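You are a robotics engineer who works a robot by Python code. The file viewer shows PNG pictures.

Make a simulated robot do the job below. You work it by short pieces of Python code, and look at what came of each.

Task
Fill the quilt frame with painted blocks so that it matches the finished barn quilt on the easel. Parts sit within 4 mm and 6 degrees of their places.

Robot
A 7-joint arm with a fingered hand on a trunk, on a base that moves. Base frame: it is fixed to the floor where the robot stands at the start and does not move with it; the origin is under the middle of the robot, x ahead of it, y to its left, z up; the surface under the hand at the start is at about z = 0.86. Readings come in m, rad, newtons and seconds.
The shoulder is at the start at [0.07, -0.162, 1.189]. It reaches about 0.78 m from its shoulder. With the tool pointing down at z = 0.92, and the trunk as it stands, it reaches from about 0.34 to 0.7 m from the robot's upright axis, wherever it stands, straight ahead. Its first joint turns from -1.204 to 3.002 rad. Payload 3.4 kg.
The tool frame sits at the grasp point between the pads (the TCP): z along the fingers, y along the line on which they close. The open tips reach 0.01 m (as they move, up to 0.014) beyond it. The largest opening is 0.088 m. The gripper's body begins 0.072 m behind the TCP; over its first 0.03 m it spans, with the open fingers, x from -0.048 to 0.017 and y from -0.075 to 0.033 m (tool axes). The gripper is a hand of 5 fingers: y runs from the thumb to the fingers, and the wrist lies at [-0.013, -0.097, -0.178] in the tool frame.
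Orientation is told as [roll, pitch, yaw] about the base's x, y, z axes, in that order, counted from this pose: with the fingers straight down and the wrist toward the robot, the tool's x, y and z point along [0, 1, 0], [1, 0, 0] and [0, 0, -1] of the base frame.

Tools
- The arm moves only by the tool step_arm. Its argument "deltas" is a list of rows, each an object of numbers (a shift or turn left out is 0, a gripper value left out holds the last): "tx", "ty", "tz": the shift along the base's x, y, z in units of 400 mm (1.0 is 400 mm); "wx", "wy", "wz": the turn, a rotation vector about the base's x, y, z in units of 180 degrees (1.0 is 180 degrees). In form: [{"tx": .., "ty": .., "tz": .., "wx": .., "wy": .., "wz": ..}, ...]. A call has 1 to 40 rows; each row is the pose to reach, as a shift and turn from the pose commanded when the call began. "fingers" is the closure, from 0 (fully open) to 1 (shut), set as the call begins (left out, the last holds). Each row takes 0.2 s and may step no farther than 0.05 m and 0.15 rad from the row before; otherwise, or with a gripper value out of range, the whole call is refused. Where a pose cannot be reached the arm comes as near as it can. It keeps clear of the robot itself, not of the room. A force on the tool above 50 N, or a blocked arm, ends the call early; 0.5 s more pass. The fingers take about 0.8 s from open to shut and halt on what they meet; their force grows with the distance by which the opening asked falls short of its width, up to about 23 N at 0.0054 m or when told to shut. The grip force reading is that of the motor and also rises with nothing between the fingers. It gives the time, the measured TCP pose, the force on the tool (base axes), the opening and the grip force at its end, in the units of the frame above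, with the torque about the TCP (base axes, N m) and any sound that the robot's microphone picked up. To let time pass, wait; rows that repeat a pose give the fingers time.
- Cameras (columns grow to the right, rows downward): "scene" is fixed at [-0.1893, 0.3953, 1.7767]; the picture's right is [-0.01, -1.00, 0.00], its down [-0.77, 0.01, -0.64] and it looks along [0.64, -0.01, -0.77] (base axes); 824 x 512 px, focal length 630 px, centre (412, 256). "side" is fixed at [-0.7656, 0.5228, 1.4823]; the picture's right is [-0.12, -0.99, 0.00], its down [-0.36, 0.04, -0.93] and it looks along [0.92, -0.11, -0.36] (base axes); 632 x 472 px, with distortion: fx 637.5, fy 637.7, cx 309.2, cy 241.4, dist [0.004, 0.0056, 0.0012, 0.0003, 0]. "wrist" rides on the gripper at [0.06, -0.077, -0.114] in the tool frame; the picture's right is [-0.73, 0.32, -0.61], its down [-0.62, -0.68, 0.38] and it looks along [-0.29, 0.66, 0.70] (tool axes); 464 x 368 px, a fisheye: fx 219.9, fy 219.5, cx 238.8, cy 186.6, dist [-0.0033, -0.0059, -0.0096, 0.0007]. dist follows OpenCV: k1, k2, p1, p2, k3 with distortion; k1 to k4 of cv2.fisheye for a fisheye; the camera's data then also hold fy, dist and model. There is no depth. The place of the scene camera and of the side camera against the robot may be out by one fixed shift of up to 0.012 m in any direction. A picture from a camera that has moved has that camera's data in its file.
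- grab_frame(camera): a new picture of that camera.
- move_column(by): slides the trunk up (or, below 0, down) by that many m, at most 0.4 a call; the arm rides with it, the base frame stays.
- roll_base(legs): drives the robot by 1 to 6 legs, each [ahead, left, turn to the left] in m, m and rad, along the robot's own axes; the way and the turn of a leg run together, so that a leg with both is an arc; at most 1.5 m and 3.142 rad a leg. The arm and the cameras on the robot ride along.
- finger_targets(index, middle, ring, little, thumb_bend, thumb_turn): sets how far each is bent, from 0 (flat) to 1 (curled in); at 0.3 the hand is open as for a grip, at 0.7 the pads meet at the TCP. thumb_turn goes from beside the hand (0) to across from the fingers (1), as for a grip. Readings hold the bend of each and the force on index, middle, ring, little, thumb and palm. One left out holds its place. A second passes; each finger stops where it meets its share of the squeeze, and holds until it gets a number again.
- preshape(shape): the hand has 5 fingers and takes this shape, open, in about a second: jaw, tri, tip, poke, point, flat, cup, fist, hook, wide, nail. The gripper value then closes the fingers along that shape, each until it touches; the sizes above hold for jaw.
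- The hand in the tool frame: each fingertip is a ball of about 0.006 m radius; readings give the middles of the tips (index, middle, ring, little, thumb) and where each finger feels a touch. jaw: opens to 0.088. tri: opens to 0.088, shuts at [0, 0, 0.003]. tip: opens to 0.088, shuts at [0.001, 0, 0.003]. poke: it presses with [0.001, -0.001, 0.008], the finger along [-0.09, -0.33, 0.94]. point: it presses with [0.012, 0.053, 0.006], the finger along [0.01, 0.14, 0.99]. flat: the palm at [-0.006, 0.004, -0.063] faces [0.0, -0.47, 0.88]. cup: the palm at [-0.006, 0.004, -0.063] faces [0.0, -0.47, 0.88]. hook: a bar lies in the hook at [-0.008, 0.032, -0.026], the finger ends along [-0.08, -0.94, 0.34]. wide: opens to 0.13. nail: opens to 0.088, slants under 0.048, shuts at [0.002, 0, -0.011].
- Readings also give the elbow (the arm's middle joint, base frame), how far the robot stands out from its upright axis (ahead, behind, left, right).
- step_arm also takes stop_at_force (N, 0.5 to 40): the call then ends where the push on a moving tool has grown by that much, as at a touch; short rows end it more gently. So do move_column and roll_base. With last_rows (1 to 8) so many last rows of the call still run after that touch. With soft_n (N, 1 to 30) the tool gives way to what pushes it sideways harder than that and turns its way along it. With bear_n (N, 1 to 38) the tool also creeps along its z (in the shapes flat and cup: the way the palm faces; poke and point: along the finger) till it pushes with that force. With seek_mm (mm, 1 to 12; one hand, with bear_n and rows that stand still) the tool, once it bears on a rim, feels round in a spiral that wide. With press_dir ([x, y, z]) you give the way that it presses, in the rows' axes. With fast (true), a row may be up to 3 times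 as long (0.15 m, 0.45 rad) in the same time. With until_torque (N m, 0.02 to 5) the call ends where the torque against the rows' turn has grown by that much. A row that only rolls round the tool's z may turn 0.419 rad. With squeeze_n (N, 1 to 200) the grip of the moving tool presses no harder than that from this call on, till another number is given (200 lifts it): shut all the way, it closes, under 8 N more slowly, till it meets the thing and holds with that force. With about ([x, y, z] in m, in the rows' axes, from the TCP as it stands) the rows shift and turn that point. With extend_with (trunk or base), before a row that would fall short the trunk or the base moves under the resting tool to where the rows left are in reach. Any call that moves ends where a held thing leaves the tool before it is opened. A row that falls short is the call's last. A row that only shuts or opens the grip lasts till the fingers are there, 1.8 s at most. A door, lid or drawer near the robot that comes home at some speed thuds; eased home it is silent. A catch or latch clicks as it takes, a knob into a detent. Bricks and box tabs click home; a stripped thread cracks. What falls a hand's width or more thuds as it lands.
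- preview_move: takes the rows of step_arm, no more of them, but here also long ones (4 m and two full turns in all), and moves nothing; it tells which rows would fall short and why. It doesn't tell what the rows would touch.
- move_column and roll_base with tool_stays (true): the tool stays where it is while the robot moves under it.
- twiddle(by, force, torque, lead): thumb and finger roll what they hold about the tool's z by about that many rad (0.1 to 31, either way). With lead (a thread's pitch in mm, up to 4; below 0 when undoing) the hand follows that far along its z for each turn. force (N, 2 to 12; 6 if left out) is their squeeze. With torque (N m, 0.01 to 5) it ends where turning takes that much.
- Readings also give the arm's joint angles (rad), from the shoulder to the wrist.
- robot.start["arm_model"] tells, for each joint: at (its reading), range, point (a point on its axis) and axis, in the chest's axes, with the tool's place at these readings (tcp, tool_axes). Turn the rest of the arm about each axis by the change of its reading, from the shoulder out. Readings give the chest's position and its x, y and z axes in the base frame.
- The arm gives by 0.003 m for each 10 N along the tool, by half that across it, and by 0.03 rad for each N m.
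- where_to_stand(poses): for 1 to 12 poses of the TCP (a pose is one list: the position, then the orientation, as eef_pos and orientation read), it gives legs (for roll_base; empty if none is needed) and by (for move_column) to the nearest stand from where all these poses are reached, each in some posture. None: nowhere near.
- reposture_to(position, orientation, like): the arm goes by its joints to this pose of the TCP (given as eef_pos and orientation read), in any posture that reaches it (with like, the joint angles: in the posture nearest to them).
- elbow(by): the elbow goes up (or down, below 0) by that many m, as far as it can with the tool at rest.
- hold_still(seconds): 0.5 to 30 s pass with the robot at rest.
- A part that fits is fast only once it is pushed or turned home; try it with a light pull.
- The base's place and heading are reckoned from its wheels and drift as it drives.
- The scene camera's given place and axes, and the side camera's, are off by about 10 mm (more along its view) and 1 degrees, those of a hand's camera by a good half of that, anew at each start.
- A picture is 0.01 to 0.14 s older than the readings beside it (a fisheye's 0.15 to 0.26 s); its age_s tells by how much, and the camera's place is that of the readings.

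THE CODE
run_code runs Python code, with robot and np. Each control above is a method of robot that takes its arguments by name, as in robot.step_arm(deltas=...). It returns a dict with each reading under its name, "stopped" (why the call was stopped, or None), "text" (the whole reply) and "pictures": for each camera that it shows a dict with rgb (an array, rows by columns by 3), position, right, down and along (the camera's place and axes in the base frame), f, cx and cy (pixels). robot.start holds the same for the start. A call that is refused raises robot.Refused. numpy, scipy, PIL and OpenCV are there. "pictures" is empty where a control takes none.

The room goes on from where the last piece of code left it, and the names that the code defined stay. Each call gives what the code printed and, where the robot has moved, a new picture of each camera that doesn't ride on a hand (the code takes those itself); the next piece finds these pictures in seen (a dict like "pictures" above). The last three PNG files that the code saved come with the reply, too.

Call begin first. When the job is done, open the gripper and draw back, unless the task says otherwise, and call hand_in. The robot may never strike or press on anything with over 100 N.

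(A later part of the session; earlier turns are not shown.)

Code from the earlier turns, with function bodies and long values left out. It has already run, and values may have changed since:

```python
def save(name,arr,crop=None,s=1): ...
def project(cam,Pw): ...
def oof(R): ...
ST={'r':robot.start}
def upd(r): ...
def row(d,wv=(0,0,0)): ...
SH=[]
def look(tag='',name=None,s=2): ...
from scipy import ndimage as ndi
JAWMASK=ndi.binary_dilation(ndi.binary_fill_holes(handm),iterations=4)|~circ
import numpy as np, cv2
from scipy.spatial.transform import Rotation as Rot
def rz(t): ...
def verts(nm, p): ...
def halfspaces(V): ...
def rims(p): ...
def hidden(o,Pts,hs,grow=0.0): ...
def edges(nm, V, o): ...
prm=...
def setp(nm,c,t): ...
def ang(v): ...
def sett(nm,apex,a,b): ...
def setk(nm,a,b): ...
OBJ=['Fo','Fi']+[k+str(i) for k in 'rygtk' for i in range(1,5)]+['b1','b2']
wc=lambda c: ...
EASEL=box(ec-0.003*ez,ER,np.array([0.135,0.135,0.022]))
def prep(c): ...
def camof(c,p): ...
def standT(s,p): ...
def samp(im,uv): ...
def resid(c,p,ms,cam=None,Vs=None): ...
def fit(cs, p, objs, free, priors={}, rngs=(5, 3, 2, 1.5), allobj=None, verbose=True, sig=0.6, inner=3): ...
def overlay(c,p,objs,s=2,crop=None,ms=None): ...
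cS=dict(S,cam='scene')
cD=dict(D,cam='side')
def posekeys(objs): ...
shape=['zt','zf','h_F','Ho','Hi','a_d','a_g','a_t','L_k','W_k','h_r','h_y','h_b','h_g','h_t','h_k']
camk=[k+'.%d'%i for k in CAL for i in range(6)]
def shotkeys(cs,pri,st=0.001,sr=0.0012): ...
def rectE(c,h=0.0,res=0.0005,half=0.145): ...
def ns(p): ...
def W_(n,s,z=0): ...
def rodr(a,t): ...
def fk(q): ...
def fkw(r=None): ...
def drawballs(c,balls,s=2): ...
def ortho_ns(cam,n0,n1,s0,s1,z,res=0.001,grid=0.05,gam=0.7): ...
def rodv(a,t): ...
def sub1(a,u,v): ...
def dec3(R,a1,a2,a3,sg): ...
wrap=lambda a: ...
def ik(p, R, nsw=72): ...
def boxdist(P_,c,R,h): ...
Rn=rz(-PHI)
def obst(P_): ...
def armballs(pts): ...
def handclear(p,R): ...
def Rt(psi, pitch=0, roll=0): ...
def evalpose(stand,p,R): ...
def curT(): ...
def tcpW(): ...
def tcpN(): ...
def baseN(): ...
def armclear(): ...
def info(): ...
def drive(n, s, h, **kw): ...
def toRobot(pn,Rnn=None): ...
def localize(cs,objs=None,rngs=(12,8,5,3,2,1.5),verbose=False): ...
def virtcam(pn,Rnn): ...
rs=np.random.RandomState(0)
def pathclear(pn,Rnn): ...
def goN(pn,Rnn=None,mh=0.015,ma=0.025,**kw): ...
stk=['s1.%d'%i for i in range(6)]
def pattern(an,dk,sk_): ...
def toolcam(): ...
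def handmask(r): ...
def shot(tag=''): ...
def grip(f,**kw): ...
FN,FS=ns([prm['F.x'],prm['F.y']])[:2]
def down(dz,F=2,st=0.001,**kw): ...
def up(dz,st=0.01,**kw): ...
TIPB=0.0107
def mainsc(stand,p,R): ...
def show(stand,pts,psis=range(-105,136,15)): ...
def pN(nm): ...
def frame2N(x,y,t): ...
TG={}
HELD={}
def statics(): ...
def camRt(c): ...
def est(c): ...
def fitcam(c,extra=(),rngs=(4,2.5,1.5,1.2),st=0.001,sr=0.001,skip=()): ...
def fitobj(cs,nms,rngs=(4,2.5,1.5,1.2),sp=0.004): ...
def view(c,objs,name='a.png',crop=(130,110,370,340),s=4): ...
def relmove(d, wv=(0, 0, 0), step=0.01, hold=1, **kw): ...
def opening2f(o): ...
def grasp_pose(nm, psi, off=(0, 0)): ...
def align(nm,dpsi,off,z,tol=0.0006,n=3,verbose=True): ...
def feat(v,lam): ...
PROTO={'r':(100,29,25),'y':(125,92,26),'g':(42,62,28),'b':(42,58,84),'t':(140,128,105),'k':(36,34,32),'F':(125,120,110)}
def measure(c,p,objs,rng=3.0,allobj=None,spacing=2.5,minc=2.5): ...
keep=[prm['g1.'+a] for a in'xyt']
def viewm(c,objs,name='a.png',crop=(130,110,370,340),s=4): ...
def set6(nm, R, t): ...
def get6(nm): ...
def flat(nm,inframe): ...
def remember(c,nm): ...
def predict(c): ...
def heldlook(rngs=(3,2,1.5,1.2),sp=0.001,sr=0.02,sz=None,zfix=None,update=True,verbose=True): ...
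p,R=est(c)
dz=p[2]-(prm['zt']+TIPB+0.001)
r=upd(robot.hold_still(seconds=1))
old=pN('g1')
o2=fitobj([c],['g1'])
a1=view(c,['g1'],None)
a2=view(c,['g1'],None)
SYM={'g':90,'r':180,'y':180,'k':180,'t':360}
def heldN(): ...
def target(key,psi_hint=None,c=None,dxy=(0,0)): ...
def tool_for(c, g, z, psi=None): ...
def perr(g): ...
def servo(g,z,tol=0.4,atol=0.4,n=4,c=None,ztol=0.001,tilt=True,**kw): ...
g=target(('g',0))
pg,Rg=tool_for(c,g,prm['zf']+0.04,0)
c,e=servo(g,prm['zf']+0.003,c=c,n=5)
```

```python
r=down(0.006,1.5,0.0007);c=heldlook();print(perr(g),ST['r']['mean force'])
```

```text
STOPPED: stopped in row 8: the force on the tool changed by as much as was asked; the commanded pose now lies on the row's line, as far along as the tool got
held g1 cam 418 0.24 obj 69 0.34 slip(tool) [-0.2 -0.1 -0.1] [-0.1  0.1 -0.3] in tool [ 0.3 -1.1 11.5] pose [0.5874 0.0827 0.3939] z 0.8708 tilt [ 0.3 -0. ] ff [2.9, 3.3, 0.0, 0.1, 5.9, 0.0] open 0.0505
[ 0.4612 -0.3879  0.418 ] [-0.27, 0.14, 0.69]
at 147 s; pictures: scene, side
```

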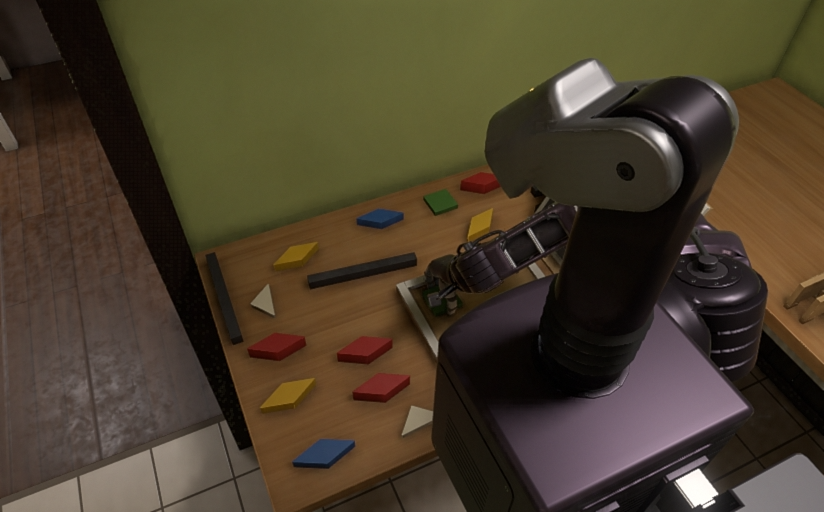

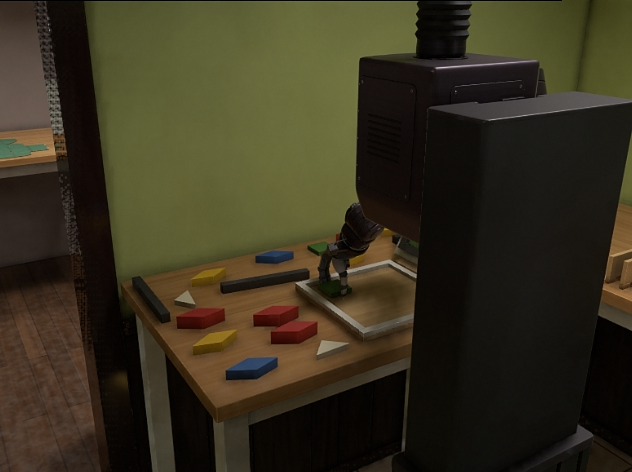

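```python
PLACED={}
def ferr(nm,key,T=None):
    x,y,t=(T or TG)[key];a=pN(nm);g=frame2N(x,y,t);s=SYM[nm[0]]
    return np.array([(a[0]-g[0])*1e3,(a[1]-g[1])*1e3,(a[2]-g[2]+s/2)%s-s/2])
def release(o,inframe=True,key=None,lift=0.035):
    nm=HELD['nm'];grip(opening2f(o));upd(robot.hold_still(seconds=0.5));flat(nm,inframe);HELD.clear()
    before=pN(nm);c1=shot('rel');print('  released ff',ST['r']['finger forces'],'open',ST['r']['opening'])
    up(0.012,0.003,stop_at_force=3);up(lift-0.012,0.01);c2=look('after')
    for c in(c1,c2): fitcam(c,extra=[nm])
    fitobj([c1],[nm]);a1=pN(nm);o2=fitobj([c2],[nm]);a2=pN(nm)
    print('  shift on release',np.round((a1-before)*[1e3,1e3,1],2),'after lift',np.round((a2-before)*[1e3,1e3,1],2),o2['n'],round(o2['med'],2))
    if key: PLACED[nm]=key;print('  error',np.round(ferr(nm,key),2))
    return c2
c=release(0.060,key=('g',0));view(c,['g1','Fo','Fi']);
```

```text
released ff [0.1, 1.7, 0.1, 0.1, 0.0, 0.1] open 0.0603
  shift on release [ 0.04 -0.71  0.85] after lift [-0.05 -0.66  0.69] 99 0.23
  error [ 0.41 -1.05  1.11]
at 151 s; pictures: scene, side, a.png
```

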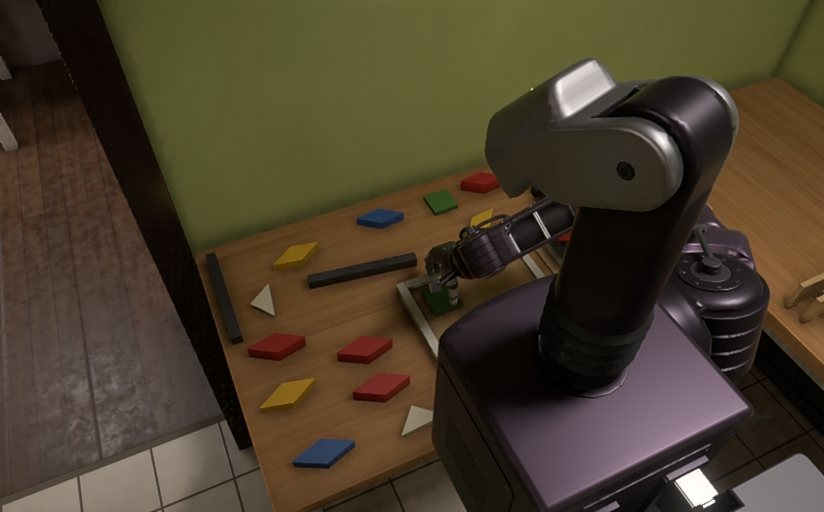

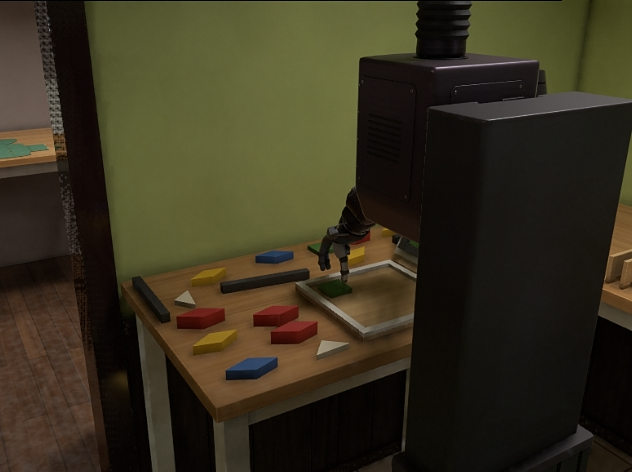

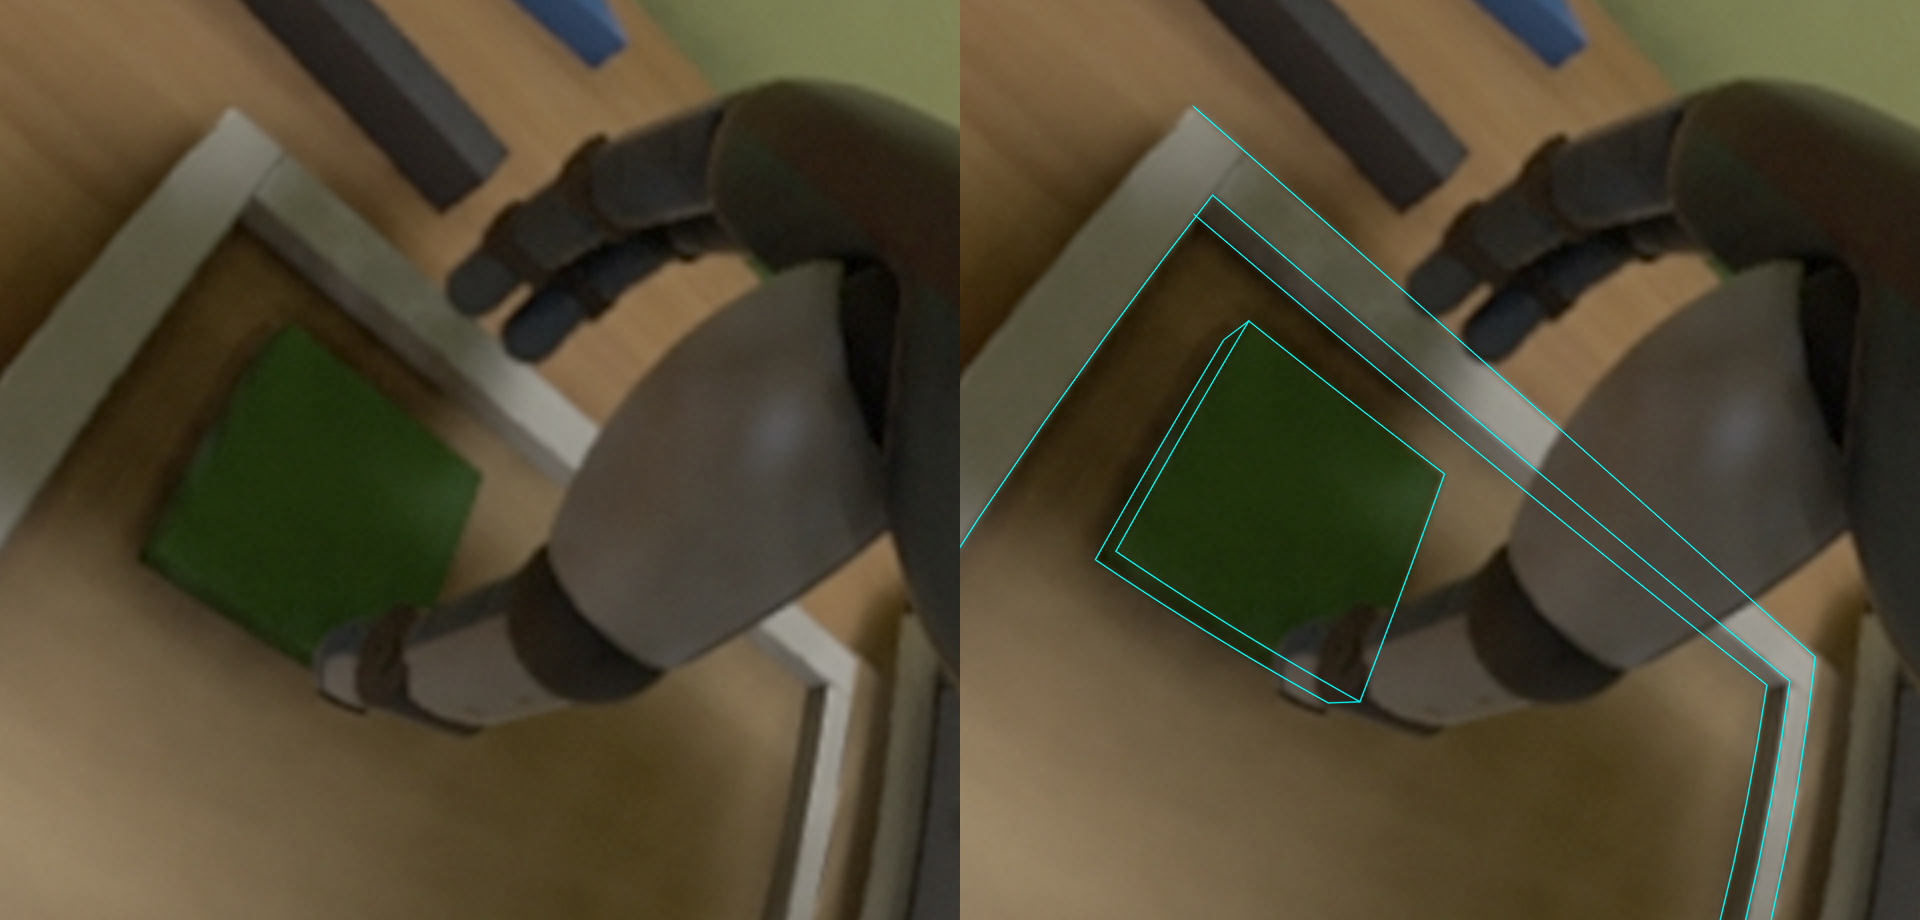

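```python
V3=[c]
for p,psi in[((0.60,0.04,0.93),35),((0.55,0.03,0.93),0),((0.585,0.05,0.93),-35)]:
    goN(p,Rt(psi));cc=look('v');fitcam(cc,extra=['g1']);V3.append(cc);fitobj([cc],['g1']);print(np.round(ferr('g1',('g',0)),2),np.round((est(cc)[0]-tcpN()[0])*1e3,1))
old=[dict(c_,only=[n for n in OBJ if n!='g1']) for c_ in [cS,cD]+SH[:20]]
pri={k:(0,0.02) for k in camk}
for i in range(6): pri['wrist.%d'%i]=(0,0.006 if i<3 else 0.01)
sk=shotkeys(SH[:20]+V3,pri,0.0006,0.0008)
for i,k in enumerate(stk): pri[k]=(0,[.01,.01,.001,.001,.001,.02][i])
bk=dict(prm)
out=fit(old+V3,prm,OBJ,posekeys(OBJ)+shape+camk+sk+stk,pri,rngs=(2,1.5,1.2))
for k in shape+camk[12:]+stk: print(k,round(prm[k],5),round(bk[k],5),round(out['sd'][k],5))
print(ferr('g1',('g',0)))
```

```text
[ 0.56 -0.84  1.08] [-0.2  0.7  0.2]
[ 0.32 -0.88  0.89] [-1.   1.   0.4]
[ 0.36 -1.11  0.9 ] [-0.  -0.1 -0.5]
rng 2 n 17833 med 0.121 in1 0.94
rng 1.5 n 17601 med 0.12 in1 0.94
rng 1.2 n 17300 med 0.117 in1 0.96
zt 0.85818 0.85827 0.00104
zf 0.87019 0.8703 0.00106
h_F 0.00875 0.009 0.00022
Ho 0.13222 0.13216 0.00013
Hi 0.11622 0.11625 0.00011
a_d 0.05438 0.05444 9e-05
a_g 0.0549 0.05487 0.00014
a_t 0.05487 0.05473 0.0002
L_k 0.20934 0.20945 0.00042
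W_k 0.01863 0.01856 9e-05
h_r 0.0269 0.02699 0.00013
h_y 0.01904 0.01905 0.00015
h_b 0.0188 0.01892 0.00013
h_g 0.01077 0.01091 0.00019
h_t 0.01092 0.01105 0.00016
h_k 0.01981 0.01993 0.00014
wrist.0 -0.00285 -0.00244 0.0006
wrist.1 0.00393 0.00392 0.0004
wrist.2 0.00604 0.00576 0.0006
wrist.3 0.00016 0.00042 0.00058
wrist.4 -0.00561 -0.00616 0.00046
wrist.5 0.00144 0.00112 0.00058
s1.0 -0.00061 -0.0005 0.00031
s1.1 0.00156 0.00148 0.00033
s1.2 -0.00036 -0.00044 0.0003
s1.3 -0.00055 -0.0004 0.00038
s1.4 -0.00013 -0.00069 0.0004
s1.5 0.0019 0.002 0.00047
[ 0.3785 -0.9393  1.0235]
at 158 s; pictures: scene, side
```

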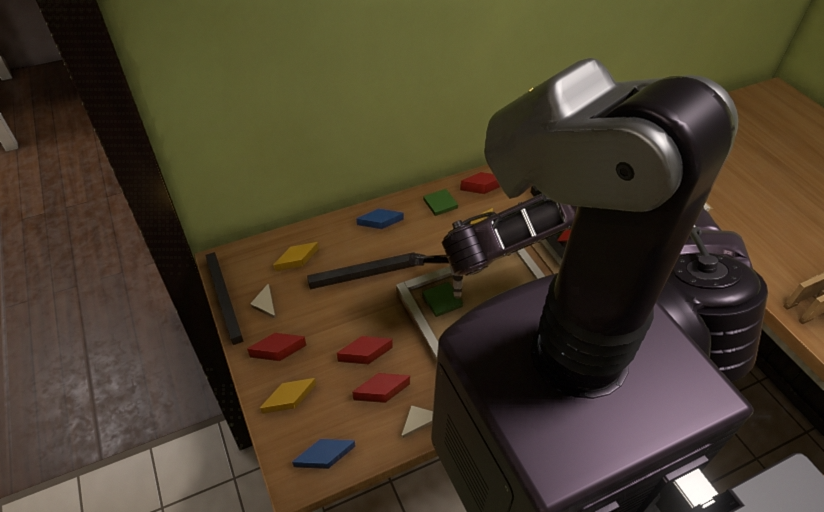

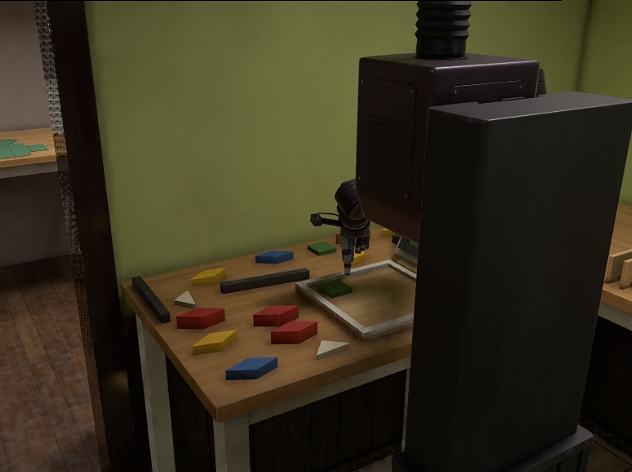

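```python
def zbase(nm): return prm['zf'] if prm.get(nm+'.in') else prm['zt']
def pick(nm,dpsi,pre,gz,off=(0,0),sq=6,lift=0.03,hover=None,go=True,n=3,**kw):
    # gz: TCP height above the part's bottom
    z0=zbase(nm);zh=z0+TIPB+prm['h_'+nm[0]]+(0.006 if hover is None else hover)
    if abs(ST['r']['opening']-pre)>0.002: grip(opening2f(pre),squeeze_n=sq)
    if go:
        g,R=grasp_pose(nm,pN(nm)[2]+dpsi,off);goN((g[0],g[1],zh+0.015),R,step=0.03,**kw)
    c,d,wv=align(nm,dpsi,off,zh,n=n+1,tol=0.0007)
    p,R=est(c);relmove([d[0]*0.7,d[1]*0.7,0]) if np.abs(d[:2]).max()>0.0007 else None
    r=down(p[2]-(z0+gz),2.5,0.002)
    if r['stopped']: print('touch at',tcpN()[0],r['finger forces'])
    c=look('pre');fitcam(c,extra=[nm]);p,R=est(c);e=z0+gz-p[2]
    print('  height err',round(e*1e3,1),'ff',ST['r']['finger forces'])
    if e<-0.003: raise RuntimeError('blocked above grasp height')
    if abs(e)>0.0006: relmove([0,0,e])
    grip(1.0,squeeze_n=sq);upd(robot.hold_still(seconds=0.8))
    c=look('closed');fitcam(c,extra=[nm]);old=pN(nm);o2=fitobj([c],[nm],rngs=(5,3,1.5,1.2));r=ST['r']
    print('  closed',r['opening'],r['finger forces'],'moved',np.round((pN(nm)-old)*[1e3,1e3,1],1),o2['n'],round(o2['med'],2),'touch',r.get('touch'))
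    remember(c,nm);ST['closed']=c
    if lift: up(min(lift,0.008),0.002);(up(lift-0.008,0.008) if lift>0.008 else None);c=heldlook()
    return c
def setdown(g,zfl,soft=2.0,tol=0.35,atol=0.4,tries=4,c=None):
    # hover 1 mm above, relax the squeeze, servo, then lower the last bit
    c,e=servo(g,zfl+0.002,c=c,n=3,tol=0.7,atol=0.6)
    grip(1.0,squeeze_n=soft)
    c,e=servo(g,zfl+0.0006,n=6,tol=tol,atol=atol,ztol=0.0006)
    return c,e
c=pick('g1',0,0.066,0.012,lift=0.004)
c,e=setdown(target(('g',0)),prm['zf'],c=c);print(ST['r']['finger forces'],ST['r']['opening'])
c=release(0.060,key=('g',0))
```

```text
align g1 cam n 588 0.11 obj n 95 0.25 moved [-0.1  0.1  0.1] d [ -0.3  -0.5 -15.4] w [-0.09 -0.05  0.09] vis-read [ 0.6 -0.1 -0.2]
align g1 cam n 517 0.12 obj n 86 0.31 moved [0.1 0.  0.1] d [-0.1 -0.7  0.1] w [-0.13 -0.09  0.24] vis-read [-0.3  0.7 -1.2]
align g1 cam n 555 0.15 obj n 103 0.28 moved [ 0.  -0.1 -0.3] d [-0.1  0.3 -0.2] w [-0.01  0.27 -0.55] vis-read [0.2 0.5 0.1]
STOPPED: stopped in row 8: the force on the tool changed by as much as was asked; the commanded pose now lies on the row's line, as far along as the tool got
touch at [0.5863 0.0815 0.8826] [0.1, 1.2, 0.1, 0.1, 0.1, 0.0]
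  height err -0.3 ff [0.0, 1.7, 0.1, 0.0, 0.0, 0.1]
  closed 0.0516 [3.0, 2.4, 0.0, 0.1, 5.4, 0.0] moved [-1.4  0.2  0.1] 60 0.24 touch [[0.0084, 0.0262, 0.0036], [-0.0067, 0.0263, 0.0027], None, None, [0.0006, -0.0289, 0.0031]]
held g1 cam 515 0.16 obj 61 0.31 slip(tool) [ 0.  -0.2  0. ] [-0.2 -0.  -0.1] in tool [ 1.2 -1.8 11.9] pose [0.5855 0.0836 1.2113] z 0.8741 tilt [-0.  -0.2] ff [3.0, 2.4, 0.0, 0.0, 5.4, 0.0] open 0.0516
  servo [-1.48  0.56  1.26] dz 1.9 tilt [-0.   0.2] F [0.13, 0.01, -0.21] in tool [ 1.2 -1.8 11.9]
  servo [0.39 0.3  0.52] dz 0.3 tilt [-0.1  0.1] F [0.09, -0.07, -0.24] in tool [ 1.2 -1.8 12. ]
  servo [0.64 0.48 0.39] dz 1.7 tilt [-0.1 -0.1] F [0.05, -0.23, 0.12] in tool [ 1.4 -1.7 12. ]
  servo [ 0.17 -0.65 -0.21] dz -0.1 tilt [ 0.1 -0.1] F [0.06, 0.28, 0.7] in tool [ 1.3 -1.7 11.8]
  servo [ 0.15 -0.58 -0.15] dz -0.1 tilt [ 0.1 -0.1] F [0.02, -0.05, 0.0] in tool [ 1.4 -1.7 11.8]
  servo [-0.47  0.42  0.14] dz 0.1 tilt [-0.2  0. ] F [0.33, -0.21, -0.17] in tool [ 1.3 -1.7 11.8]
  servo [-0.44  0.22  0.23] dz 0.1 tilt [-0.3 -0.1] F [0.37, -0.05, -0.13] in tool [ 1.2 -1.7 11.9]
  servo [ 0.66 -0.53  0.25] dz -0.0 tilt [0.5 0.1] F [0.34, 0.3, -0.29] in tool [ 1.2 -1.6 11.9]
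[1.3, 1.2, 0.1, 0.1, 2.4, 0.1] 0.0526
  released ff [0.0, 0.0, 0.0, 0.0, 0.1, 0.0] open 0.061
  shift on release [ 0.15  0.01 -0.32] after lift [-0.02 -0.08 -0.33] 88 0.22
  error [ 0.63 -0.61 -0.08]
at 182 s; pictures: scene, side
```

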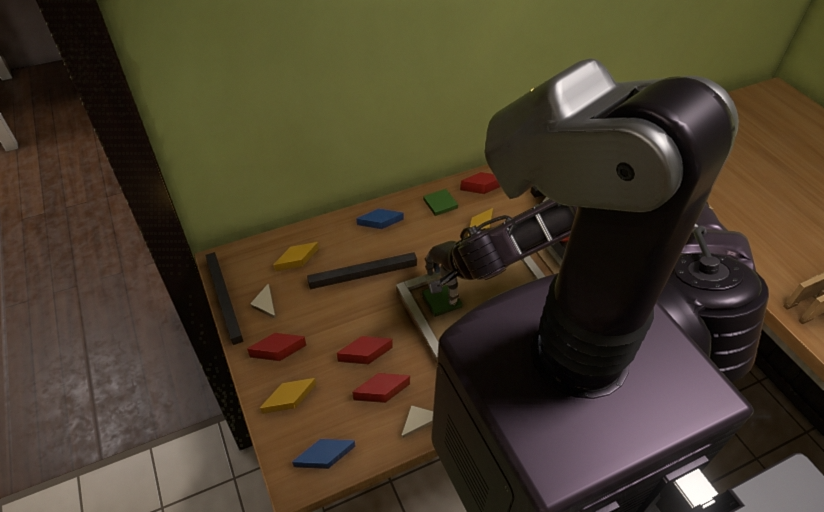

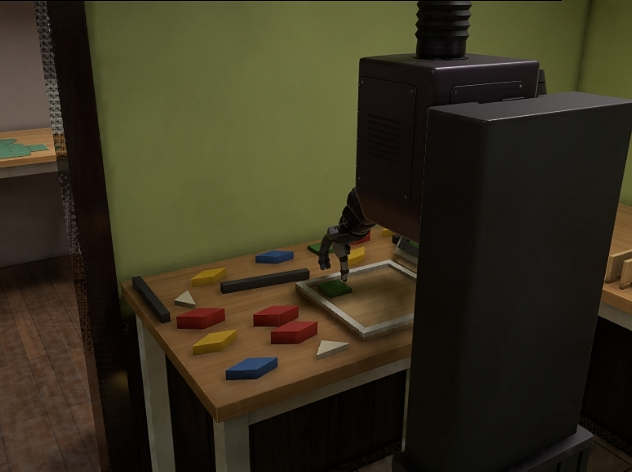

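```python
def servo(g,z,tol=0.4,atol=0.4,n=4,c=None,ztol=0.001,tiltol=0.015,verbose=True,**kw):
    log=[]
    for i in range(n):
        if c is None or i: c=heldlook(verbose=False,**kw)
        p,R=est(c);pg,Rg=tool_for(c,g,z);e=perr(g);nm=HELD['nm']
        wv=Rot.from_matrix(Rg@R.T).as_rotvec();ez_=prm[nm+'.z']-z
        log.append('(%.2f %.2f %.2f|%.1f)'%(*e,ez_*1e3))
        if np.abs(e[:2]).max()<tol and abs(e[2])<atol and abs(ez_)<ztol and np.abs(wv[:2]).max()<tiltol: break
        if i==n-1: log.append('NOT CONVERGED');break
        tp=heldN()[1];dp=np.array([g[0],g[1],z])-tp
        gn=lambda v,s_:v*np.where(np.abs(v)>s_,1-0.5*s_/np.maximum(np.abs(v),1e-9),0.5)
        dp=gn(dp,0.0012);wv=gn(wv,0.015)
        if np.abs(wv[:2]).max()<tiltol*0.3: wv[:2]=0
        relmove(dp+(p-tp)@(Rot.from_rotvec(wv).as_matrix().T)-(p-tp),wv,step=0.006)
    if verbose: print('  servo',' '.join(log),'tilt',np.round(np.degrees([prm[nm+'.rx'],prm[nm+'.ry']]),1),'F',ST['r'].get('mean force'),'in tool',np.round(R.T@(heldN()[1]-p)*1e3,1))
    return c,e
def setdown(g,zfl,soft=2.0,tol=0.3,atol=0.35,c=None):
    c,e=servo(g,zfl+0.0025,c=c,n=4,tol=0.8,atol=0.7)
    grip(1.0,squeeze_n=soft)
    c,e=servo(g,zfl+0.0008,n=12,tol=tol,atol=atol,ztol=0.0007)
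    return c,e
c=pick('g1',0,0.064,0.0122,lift=0.004)
c,e=setdown(target(('g',0)),prm['zf'],c=c)
c=release(0.060,key=('g',0))
```

```text
align g1 cam n 581 0.12 obj n 100 0.21 moved [-0.1  0.1 -0.1] d [  0.3  -0.2 -14.5] w [ 0.17 -0.11  0.3 ] vis-read [-0.5  0.7  0.9]
align g1 cam n 526 0.14 obj n 90 0.27 moved [ 0.1  0.1 -0.2] d [0.6 1.1 0.7] w [-0.33 -0.   -0.43] vis-read [-0.4 -0.7 -0.1]
align g1 cam n 513 0.14 obj n 93 0.33 moved [0. 0. 0.] d [-0.1  0.   0.1] w [0.27 0.22 0.12] vis-read [-0.1  0.7 -0.4]
  height err -0.1 ff [0.0, 1.1, 0.1, 0.0, 0.0, 0.0]
  closed 0.0506 [2.4, 3.1, 0.0, 0.1, 5.6, 0.0] moved [ 0.7  0.2 -0. ] 56 0.29 touch [[0.0071, 0.0275, 0.0029], [-0.0085, 0.0269, 0.0038], None, None, [-0.0004, -0.0284, 0.0024]]
held g1 cam 469 0.17 obj 55 0.21 slip(tool) [-0.  -0.2 -0. ] [-0.2  0.   0.1] in tool [-0.1 -0.3 12.1] pose [ 0.5882  0.0829 -0.4768] z 0.8738 tilt [ 0.  -0.2] ff [2.4, 3.2, 0.0, 0.0, 5.7, 0.0] open 0.0519
  servo (1.21 -0.09 -0.43|1.1) (0.07 0.09 -0.53|0.7) tilt [-0.  -0.3] F [-0.12, 0.03, -0.32] in tool [-0.1 -0.4 12.1]
  servo (0.19 0.58 -0.85|2.5) (0.75 -0.23 -0.11|0.3) (0.61 -0.34 -0.10|0.3) (-0.65 0.35 0.34|0.7) (-0.79 -0.09 -0.16|0.3) (-0.21 0.53 -0.09|-0.1) (-0.26 0.65 0.01|-0.3) (-0.58 0.18 -0.01|0.3) (0.38 -0.39 -0.08|0.1) (0.40 -0.45 -0.16|0.1) (-0.45 -0.02 0.24|0.0) (-0.60 -0.36 0.29|0.6) NOT CONVERGED tilt [ 0.  -0.2] F [0.2, -0.08, -0.4] in tool [ 0.  -0.8 12.1]
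  released ff [0.0, 0.0, 0.0, 0.1, 0.0, 0.0] open 0.0631
  shift on release [ 0.43 -0.25  0.27] after lift [ 0.4  -0.31  0.46] 82 0.14
  error [-0.2  -0.67  0.74]
at 211 s; pictures: scene, side
```

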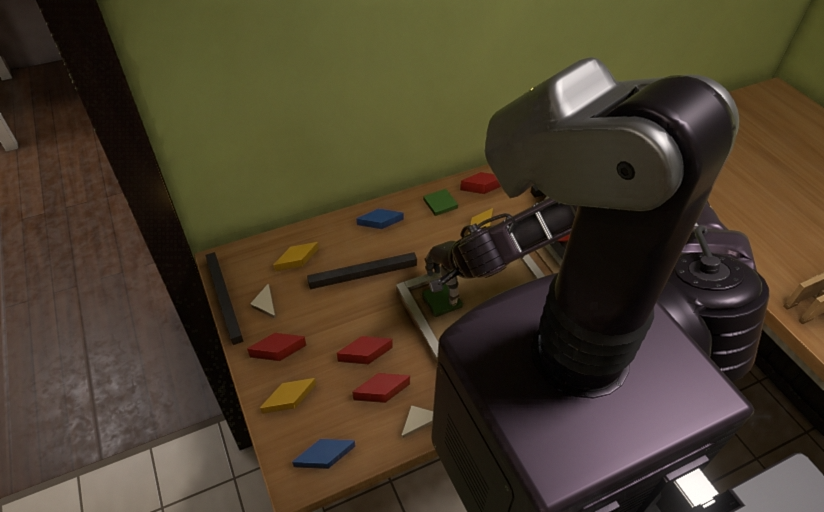

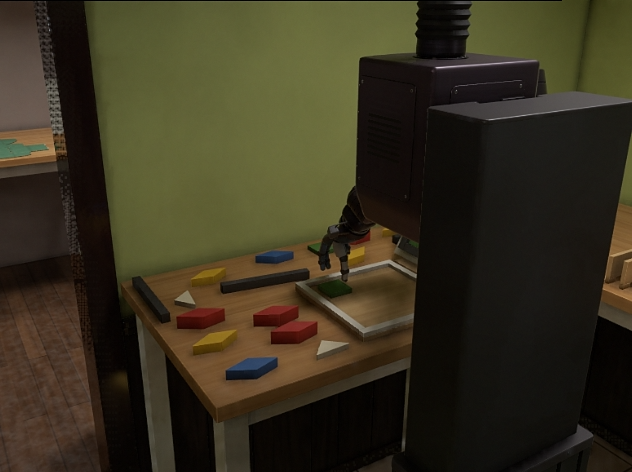

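```python
def e_():
    c=look('test');fitcam(c);p,R=est(c);return np.r_[p*1e3,np.degrees(oof(R))]
a=e_()
for lab_,fn in [('hold',lambda:None)]*2+[('null',lambda:upd(robot.step_arm(deltas=[row([0,0,0])]*2)))]*5+[('+n.5',lambda:relmove([0.0005,0,0]))]*5+[('-n.5',lambda:relmove([-0.0005,0,0]))]*5+[('+s.5',lambda:relmove([0,0.0005,0]))]*4:
    fn();b=e_();print(lab_,np.round(b-a,2),ST['r']['joint angles'],ST['r']['chest position'][2])
```

```text
hold [ 0.03 -0.   -0.05 -0.01  0.01 -0.  ] [1.264, 0.716, -2.04, 1.785, 0.363, -0.939, 1.707] 1.3375
hold [ 0.03 -0.01 -0.03 -0.01  0.01 -0.  ] [1.264, 0.716, -2.04, 1.785, 0.363, -0.939, 1.707] 1.3375
null [ 0.02 -0.03 -0.02 -0.    0.01  0.  ] [1.264, 0.716, -2.04, 1.785, 0.363, -0.939, 1.707] 1.3375
null [ 0.04 -0.01 -0.04 -0.01  0.01 -0.  ] [1.264, 0.716, -2.04, 1.785, 0.363, -0.939, 1.707] 1.3375
null [ 0.04 -0.02 -0.03 -0.01  0.01 -0.  ] [1.264, 0.716, -2.04, 1.785, 0.363, -0.939, 1.707] 1.3375
null [ 0.02 -0.01 -0.04 -0.01  0.01  0.  ] [1.264, 0.716, -2.04, 1.785, 0.363, -0.939, 1.707] 1.3375
null [ 0.03 -0.02 -0.03 -0.01  0.    0.  ] [1.264, 0.716, -2.04, 1.785, 0.363, -0.939, 1.707] 1.3375
+n.5 [ 0.55  0.73 -0.23  0.05  0.02  0.04] [1.264, 0.712, -2.039, 1.784, 0.363, -0.939, 1.705] 1.3375
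+n.5 [ 1.64  0.69  0.35 -0.02  0.01  0.01] [1.265, 0.712, -2.039, 1.78, 0.367, -0.937, 1.703] 1.3375
+n.5 [ 1.62  0.65  0.32 -0.02  0.01  0.01] [1.265, 0.712, -2.039, 1.78, 0.367, -0.937, 1.703] 1.3375
+n.5 [2.82 0.2  0.3  0.01 0.   0.06] [1.265, 0.712, -2.037, 1.775, 0.37, -0.934, 1.7] 1.3375
+n.5 [ 3.04  0.55 -0.46  0.04  0.03  0.04] [1.278, 0.703, -2.056, 1.772, 0.368, -0.929, 1.716] 1.3393
-n.5 [ 2.27  0.99 -0.34  0.04  0.03  0.01] [1.276, 0.703, -2.056, 1.775, 0.367, -0.932, 1.717] 1.3393
-n.5 [1.28 0.9  0.04 0.07 0.01 0.06] [1.276, 0.707, -2.056, 1.78, 0.365, -0.935, 1.717] 1.3393
-n.5 [ 1.07  0.35 -0.45  0.05  0.04  0.03] [1.274, 0.709, -2.056, 1.78, 0.363, -0.934, 1.717] 1.3393
-n.5 [-0.06  0.25  0.17  0.01  0.05  0.04] [1.274, 0.71, -2.056, 1.785, 0.361, -0.937, 1.719] 1.3393
-n.5 [-0.05  0.34  0.19  0.01  0.05  0.04] [1.274, 0.709, -2.054, 1.784, 0.361, -0.935, 1.719] 1.3393
+s.5 [ 0.16  1.44  0.02  0.03 -0.01  0.04] [1.274, 0.707, -2.054, 1.785, 0.363, -0.939, 1.719] 1.3393
+s.5 [ 0.51  1.88  0.48  0.02 -0.02  0.04] [1.276, 0.707, -2.053, 1.785, 0.365, -0.941, 1.717] 1.3393
+s.5 [0.55 2.31 0.18 0.02 0.05 0.02] [1.274, 0.705, -2.053, 1.784, 0.365, -0.939, 1.717] 1.3393
+s.5 [-0.08  3.17  0.58  0.02  0.03  0.05] [1.274, 0.703, -2.053, 1.787, 0.365, -0.944, 1.719] 1.3393
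at 233 s; pictures: scene, side
```

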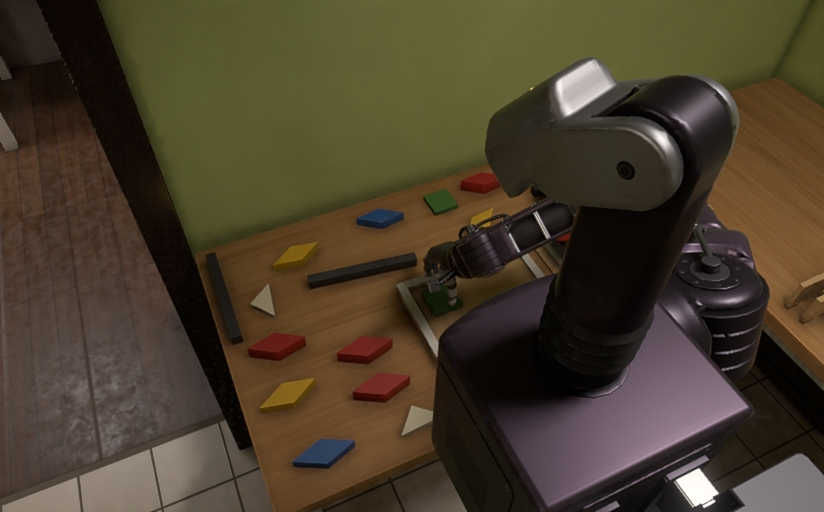

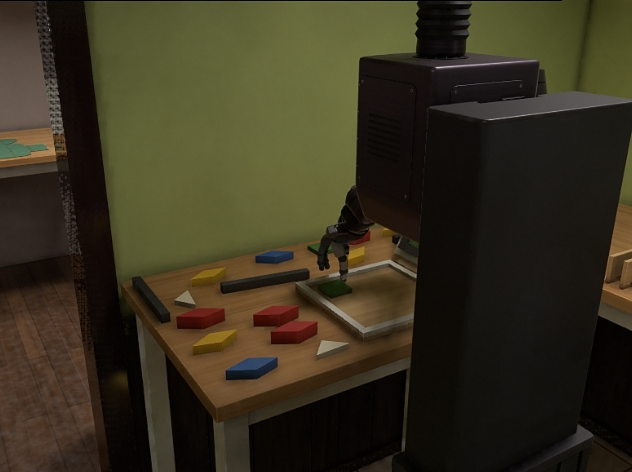

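```python
def servo(g,z,tol=0.4,atol=0.4,n=4,c=None,ztol=0.001,tiltol=0.015,verbose=True,okf=None,**kw):
    log=[];u=np.zeros(6);B_=[];same=0;last=None
    for i in range(n):
        if c is None or i: c=heldlook(verbose=False,**kw)
        p,R=est(c);pg,Rg=tool_for(c,g,z);e=perr(g);nm=HELD['nm'];tp=heldN()[1]
        wv=Rot.from_matrix(Rg@R.T).as_rotvec();ez_=prm[nm+'.z']-z
        log.append('(%.2f %.2f %.2f|%.1f)'%(*e,ez_*1e3))
        t_=tol*(1+0.5*i/max(n-1,1)*(n>6))
        if (okf() if okf else (np.abs(e[:2]).max()<t_ and abs(e[2])<atol*t_/tol)) and abs(ez_)<ztol and np.abs(wv[:2]).max()<tiltol: break
        if i==n-1: log.append('NOT CONVERGED');break
        need=np.r_[np.array([g[0],g[1],z])-tp,wv]
        B_.append(u+need)
        if np.abs(need[:3]).max()>0.003 or np.abs(need[3:]).max()>0.03: B_=B_[-1:];tgt=B_[0];B_=[]
        else: tgt=np.mean(B_[-4:],0)
        du=tgt-u
        if np.linalg.norm(du[:3])<0.0006: du[:3]+=rs.uniform(-1,1,3)*[0.0004,0.0004,0.0003]
        u=u+du
        relmove(du[:3]+(p-tp)@(Rot.from_rotvec(du[3:]).as_matrix().T)-(p-tp),du[3:],step=0.006)
    if verbose: print('  servo',len(log),' '.join(log[-6:]),'tilt',np.round(np.degrees([prm[nm+'.rx'],prm[nm+'.ry']]),1),'F',ST['r'].get('mean force'),'in tool',np.round(R.T@(heldN()[1]-p)*1e3,1))
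    return c,e
def setdown(g,zfl,soft=2.0,tol=0.28,atol=0.35,c=None):
    c,e=servo(g,zfl+0.0025,c=c,n=4,tol=0.9,atol=0.7)
    grip(1.0,squeeze_n=soft)
    c,e=servo(g,zfl+0.0008,n=22,tol=tol,atol=atol,ztol=0.0008)
    return c,e
c=pick('g1',0,0.064,0.0122,lift=0.004)
c,e=setdown(target(('g',0)),prm['zf'],c=c)
c=release(0.060,key=('g',0))
```

```text
align g1 cam n 575 0.15 obj n 90 0.3 moved [ 0.1  0.1 -0.3] d [ -0.7   0.9 -13.9] w [ 0.08  0.39 -0.13] vis-read [0.9 0.4 0.2]
align g1 cam n 552 0.14 obj n 75 0.31 moved [ 0.1 -0.2  0.1] d [ 0.4 -1.7  0.8] w [-0.15 -0.16 -0.01] vis-read [-0.2 -0.4 -0.9]
align g1 cam n 553 0.14 obj n 88 0.27 moved [ 0.   0.2 -0.3] d [-0.8 -0.1  0.2] w [-0.01  0.29 -0.38] vis-read [ 0.1  0.6 -0.5]
align g1 cam n 533 0.14 obj n 95 0.23 moved [-0.1  0.   0.3] d [ 0.3  0.5 -0.6] w [-0.06  0.24  0.39] vis-read [-0.7  0.5 -0.9]
  height err -0.5 ff [0.0, 0.0, 0.0, 0.1, 0.0, 0.0]
  closed 0.0521 [2.5, 3.0, 0.0, 0.0, 5.4, 0.0] moved [-1.2 -0.1 -0. ] 66 0.27 touch [[0.007, 0.0252, 0.0043], [-0.0072, 0.025, 0.0026], None, None, [0.0003, -0.03, 0.0031]]
held g1 cam 455 0.15 obj 51 0.3 slip(tool) [-0.  -0.2  0.2] [-0.  -0.1  0. ] in tool [ 1.4 -2.  12.9] pose [0.5854 0.0825 0.3616] z 0.8742 tilt [-0.1 -0. ] ff [2.5, 3.0, 0.0, 0.0, 5.5, 0.0] open 0.0521
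  servo 2 (-1.57 -0.54 0.41|1.5) (0.02 0.61 -0.14|-0.2) tilt [-0.1 -0.1] F [-0.25, 0.17, -0.3] in tool [ 1.4 -2.  12.9]
  servo 3 (-0.25 0.30 0.07|1.4) (-0.44 0.20 0.09|0.1) (-0.21 0.21 0.12|0.5) tilt [-0.2  0.2] F [-0.03, 0.14, -0.1] in tool [ 1.2 -2.1 12.9]
  released ff [0.0, 0.0, 0.0, 0.0, 0.1, 0.1] open 0.0615
  shift on release [ 0.08  0.03 -0.13] after lift [ 0.17  0.08 -0.21] 81 0.17
  error [-0.05  0.3  -0.08]
at 253 s; pictures: scene, side
```

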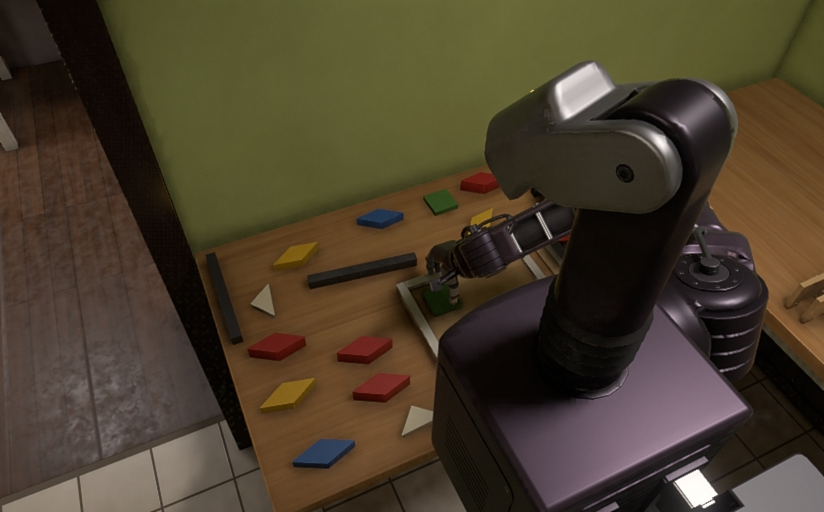

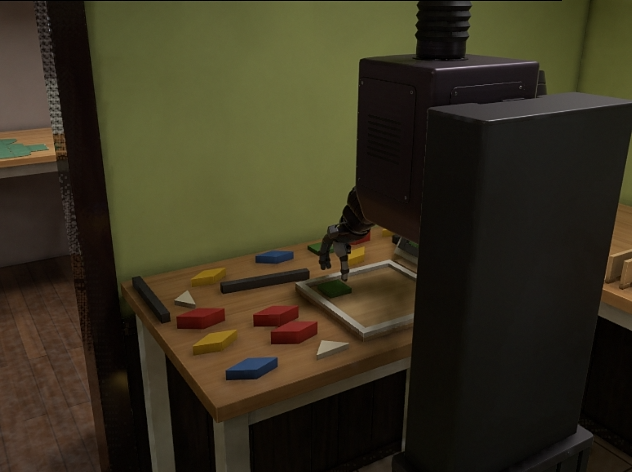

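```python
def pick(nm,dpsi,pre,gz,off=(0,0),sq=6,lift=0.03,hover=None,go=True,n=2,xtol=0.0006,**kw):
    z0=zbase(nm);zh=z0+0.012+prm['h_'+nm[0]]+(0.005 if hover is None else hover)
    if abs(ST['r']['opening']-pre)>0.002: grip(opening2f(pre),squeeze_n=sq)
    if go:
        g,R=grasp_pose(nm,pN(nm)[2]+dpsi,off);goN((g[0],g[1],zh+0.015),R,step=0.03,**kw)
    c,d,wv=align(nm,dpsi,off,zh,n=n+1,tol=0.001,verbose=False);print('  aligned',np.round(d*1e3,1),np.round(np.degrees(wv),1))
    if np.abs(d).max()>0.003: raise RuntimeError('not aligned')
    p,R=est(c)
    r=down(p[2]-(z0+gz+0.001),2.5,0.002)
    if r['stopped']: print('touch at',tcpN()[0],r['finger forces'])
    u=np.zeros(3);B_=[]
    for i in range(7):
        c=look('pre');fitcam(c,extra=[nm]);fitobj([c],[nm],rngs=(2.5,1.5,1.2),sp=0.002);p,R=est(c)
        g,Rg=grasp_pose(nm,pN(nm)[2]+dpsi,off);g[2]=z0+gz;e=g-p;et=R.T@e
        if e[2]<-0.004: raise RuntimeError('blocked above grasp height')
        if abs(et[0])<xtol and abs(et[1])<0.001 and abs(et[2])<0.0005 or i==6: break
        B_.append(u+e);du=np.mean(B_[-3:],0)-u
        if np.linalg.norm(du)<0.0006: du+=rs.uniform(-1,1,3)*0.0003
        u+=du;relmove(du)
    print('  at grasp',i,np.round(et*1e3,1),'ff',ST['r']['finger forces'])
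    grip(1.0,squeeze_n=sq);upd(robot.hold_still(seconds=0.8))
    c=look('closed');fitcam(c,extra=[nm]);old=pN(nm);o2=fitobj([c],[nm],rngs=(5,3,1.5,1.2));r=ST['r']
    print('  closed',r['opening'],r['finger forces'],'moved',np.round((pN(nm)-old)*[1e3,1e3,1],1),o2['n'],round(o2['med'],2),'touch',r.get('touch'))
    remember(c,nm);ST['closed']=c
    if lift: up(min(lift,0.008),0.002);(up(lift-0.008,0.008) if lift>0.008 else None);c=heldlook()
    return c
pts={'left':(FN,FS+0.077,0.883),'lefth':(FN,FS+0.077,0.93),'t1':(0.40,0.219,0.87),'t1h':(0.40,0.219,0.92),'mid':(0.47,0.15,0.93),'rightbar':(FN-0.01,FS-0.106,0.89)}
for st in[(0.06,0.45,0,1.3),(0.06,0.45,-15,1.3),(0.05,0.5,-15,1.3),(0.05,0.5,-15,1.25),(0.07,0.45,-15,1.35)]: show(st,pts)
```

```text
(0.06, 0.45, 0, 1.3)
   1|122356|666653|20.. left
   1|112346|666653|20.. lefth
   0|0...02|333346|6654 t1
   0|.....1|122345|6543 t1h
   0|000124|455666|4321 mid
   3|20..02|55....|.... rightbar
(0.06, 0.45, -15, 1.3)
   1|222356|666652|.... left
   1|122346|666653|1... lefth
   .|..0002|445665|6543 t1
   .|..0002|234456|6533 t1h
   0|011224|566665|4210 mid
   3|20..02|5.....|.... rightbar
(0.05, 0.5, -15, 1.3)
   1|233566|6665..|.... left
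   1|223466|66653.|.... lefth
   .|000124|556666|5432 t1
   .|.00013|345556|5432 t1h
   0|011246|666664|21.. mid
   .|.0..0.|......|.... rightbar
(0.05, 0.5, -15, 1.25)
   1|223456|66653.|.... left
   0|122356|666531|.... lefth
   .|.00013|345556|5432 t1
   .|.00012|234556|4321 t1h
   0|011235|666654|210. mid
   .|20..02|......|.... rightbar
(0.07, 0.45, -15, 1.35)
   2|223466|66665.|.... left
   1|122356|666653|.... lefth
   .|..0013|566666|6543 t1
   0|...002|445566|6543 t1h
   0|011235|666666|4310 mid
   .|20..02|3.....|.... rightbar
at 253 s; pictures: none, as the robot has not moved
```

```python
goN((0.55,0.05,1.0),Rt(0));upd(robot.move_column(by=-0.03))
drive(0.05,0.5,-15,order='shiftfirst');info()
c=look('loc');localize([c]);info()
goN((0.43,0.22,0.96),Rt(4));c2=look('loc');localize([c,c2]);info()
save('a.png',np.hstack([overlay(c,prm,OBJ,1.5),overlay(c2,prm,OBJ,1.5)]))
```

```text
t 258.3 tcpN [0.4428 0.2158 0.9695] rpy [  0.   -0.  -15.4] F [-0.2, -0.8, -0.2] open 0.062 ff [0.0, 0.1, 0.0, 0.1, 0.0, 0.0] q [1.464, 0.942, -2.075, 2.138, 0.44, -1.061, 1.658] clear (0.34, 0.321, array([0.2063, 0.0451, 1.2726])) base [  0.05    0.499 -15.326   1.308]
stand 2 [np.float64(-0.0005), np.float64(0.0001), np.float64(0.0026)] med 0.125 n 861 inl 0.95
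t 258.8 tcpN [0.442  0.2139 0.9696] rpy [  0.   -0.  -15.3] F [-0.6, -0.6, 1.0] open 0.062 ff [0.0, 0.0, 0.0, 0.0, 0.0, 0.0] q [1.464, 0.942, -2.075, 2.138, 0.44, -1.061, 1.658] clear (0.339, 0.319, array([0.2055, 0.0432, 1.2725])) base [  0.05    0.497 -15.284   1.308]
stand 2 [np.float64(-0.0), np.float64(0.0017), np.float64(0.0035)] med 0.134 n 1643 inl 0.94
t 260.2 tcpN [0.4292 0.221  0.9606] rpy [0.  0.1 4. ] F [-0.2, -0.3, -0.3] open 0.062 ff [0.0, 0.0, 0.1, 0.0, 0.1, 0.0] q [1.491, 1.011, -2.147, 2.119, 0.419, -0.77, 1.365] clear (0.345, 0.335, array([0.1858, 0.0349, 1.2755])) base [  0.05    0.498 -15.231   1.306]
at 260 s; pictures: scene, side, a.png
```

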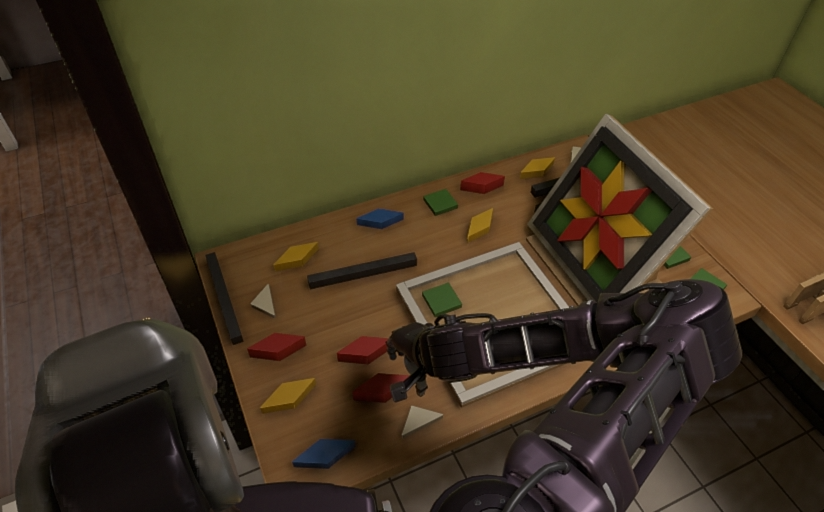

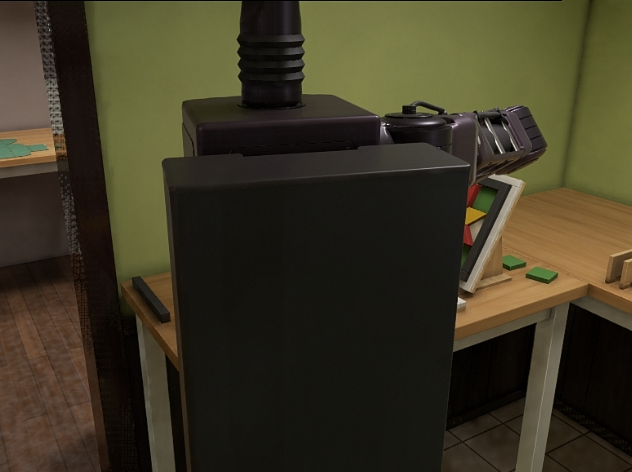

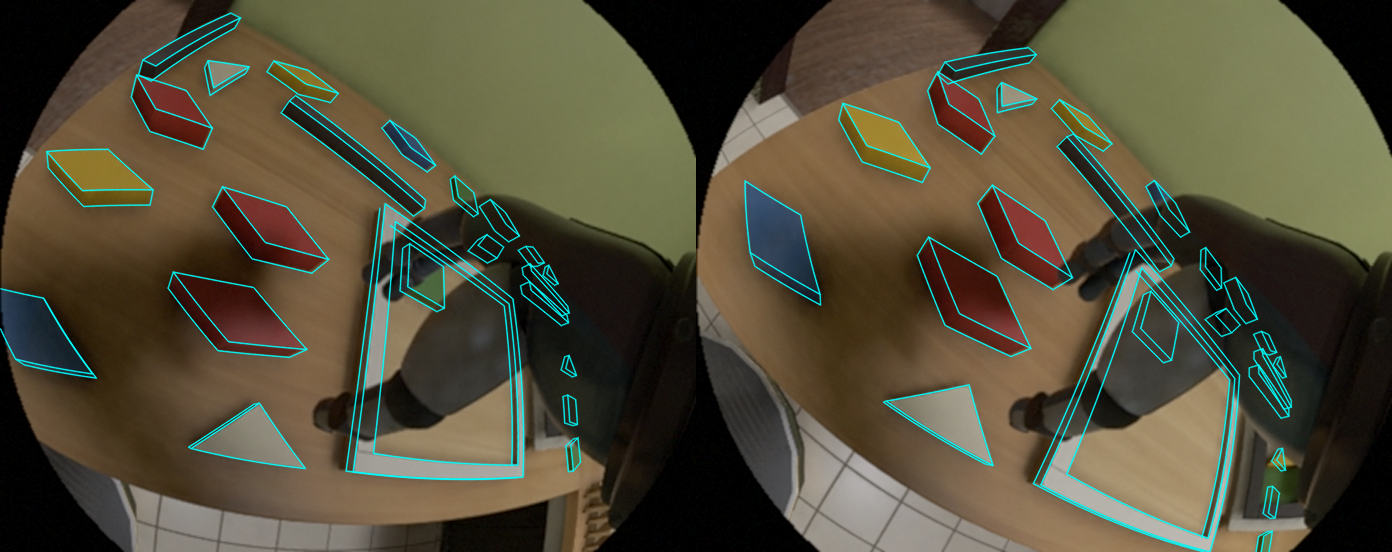

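```python
c=pick('t1',0,0.044,0.0120,off=(0,0.004),sq=4,lift=0.02)
a1=view(ST['closed'],['t1'],None);a2=view(c,['t1'],None);save('a.png',np.hstack([a1,a2]))
```

```text
aligned [-0.1 -0.1  0.3] [ 0.2  0.3 -0.3]
  at grasp 1 [-0.2  0.   0.5] ff [0.0, 0.0, 0.1, 0.1, 0.0, 0.1]
  closed 0.0284 [2.1, 2.2, 0.1, 0.0, 3.8, 0.0] moved [-0.1  0.1  0.1] 57 0.14 touch [[0.0045, 0.0166, 0.0034], [-0.0042, 0.0176, 0.0028], None, None, [-0.0001, -0.0181, 0.0032]]
held t1 cam 638 0.17 obj 35 0.11 slip(tool) [ 0.1 -0.1 -0. ] [ 0.  -0.2 -0.1] in tool [ 0.1 -4.3 12.5] pose [0.3946 0.2185 4.3028] z 0.8777 tilt [-0.1  0. ] ff [2.2, 2.2, 0.1, 0.0, 3.8, 0.0] open 0.0284
at 273 s; pictures: scene, side, a.png
```

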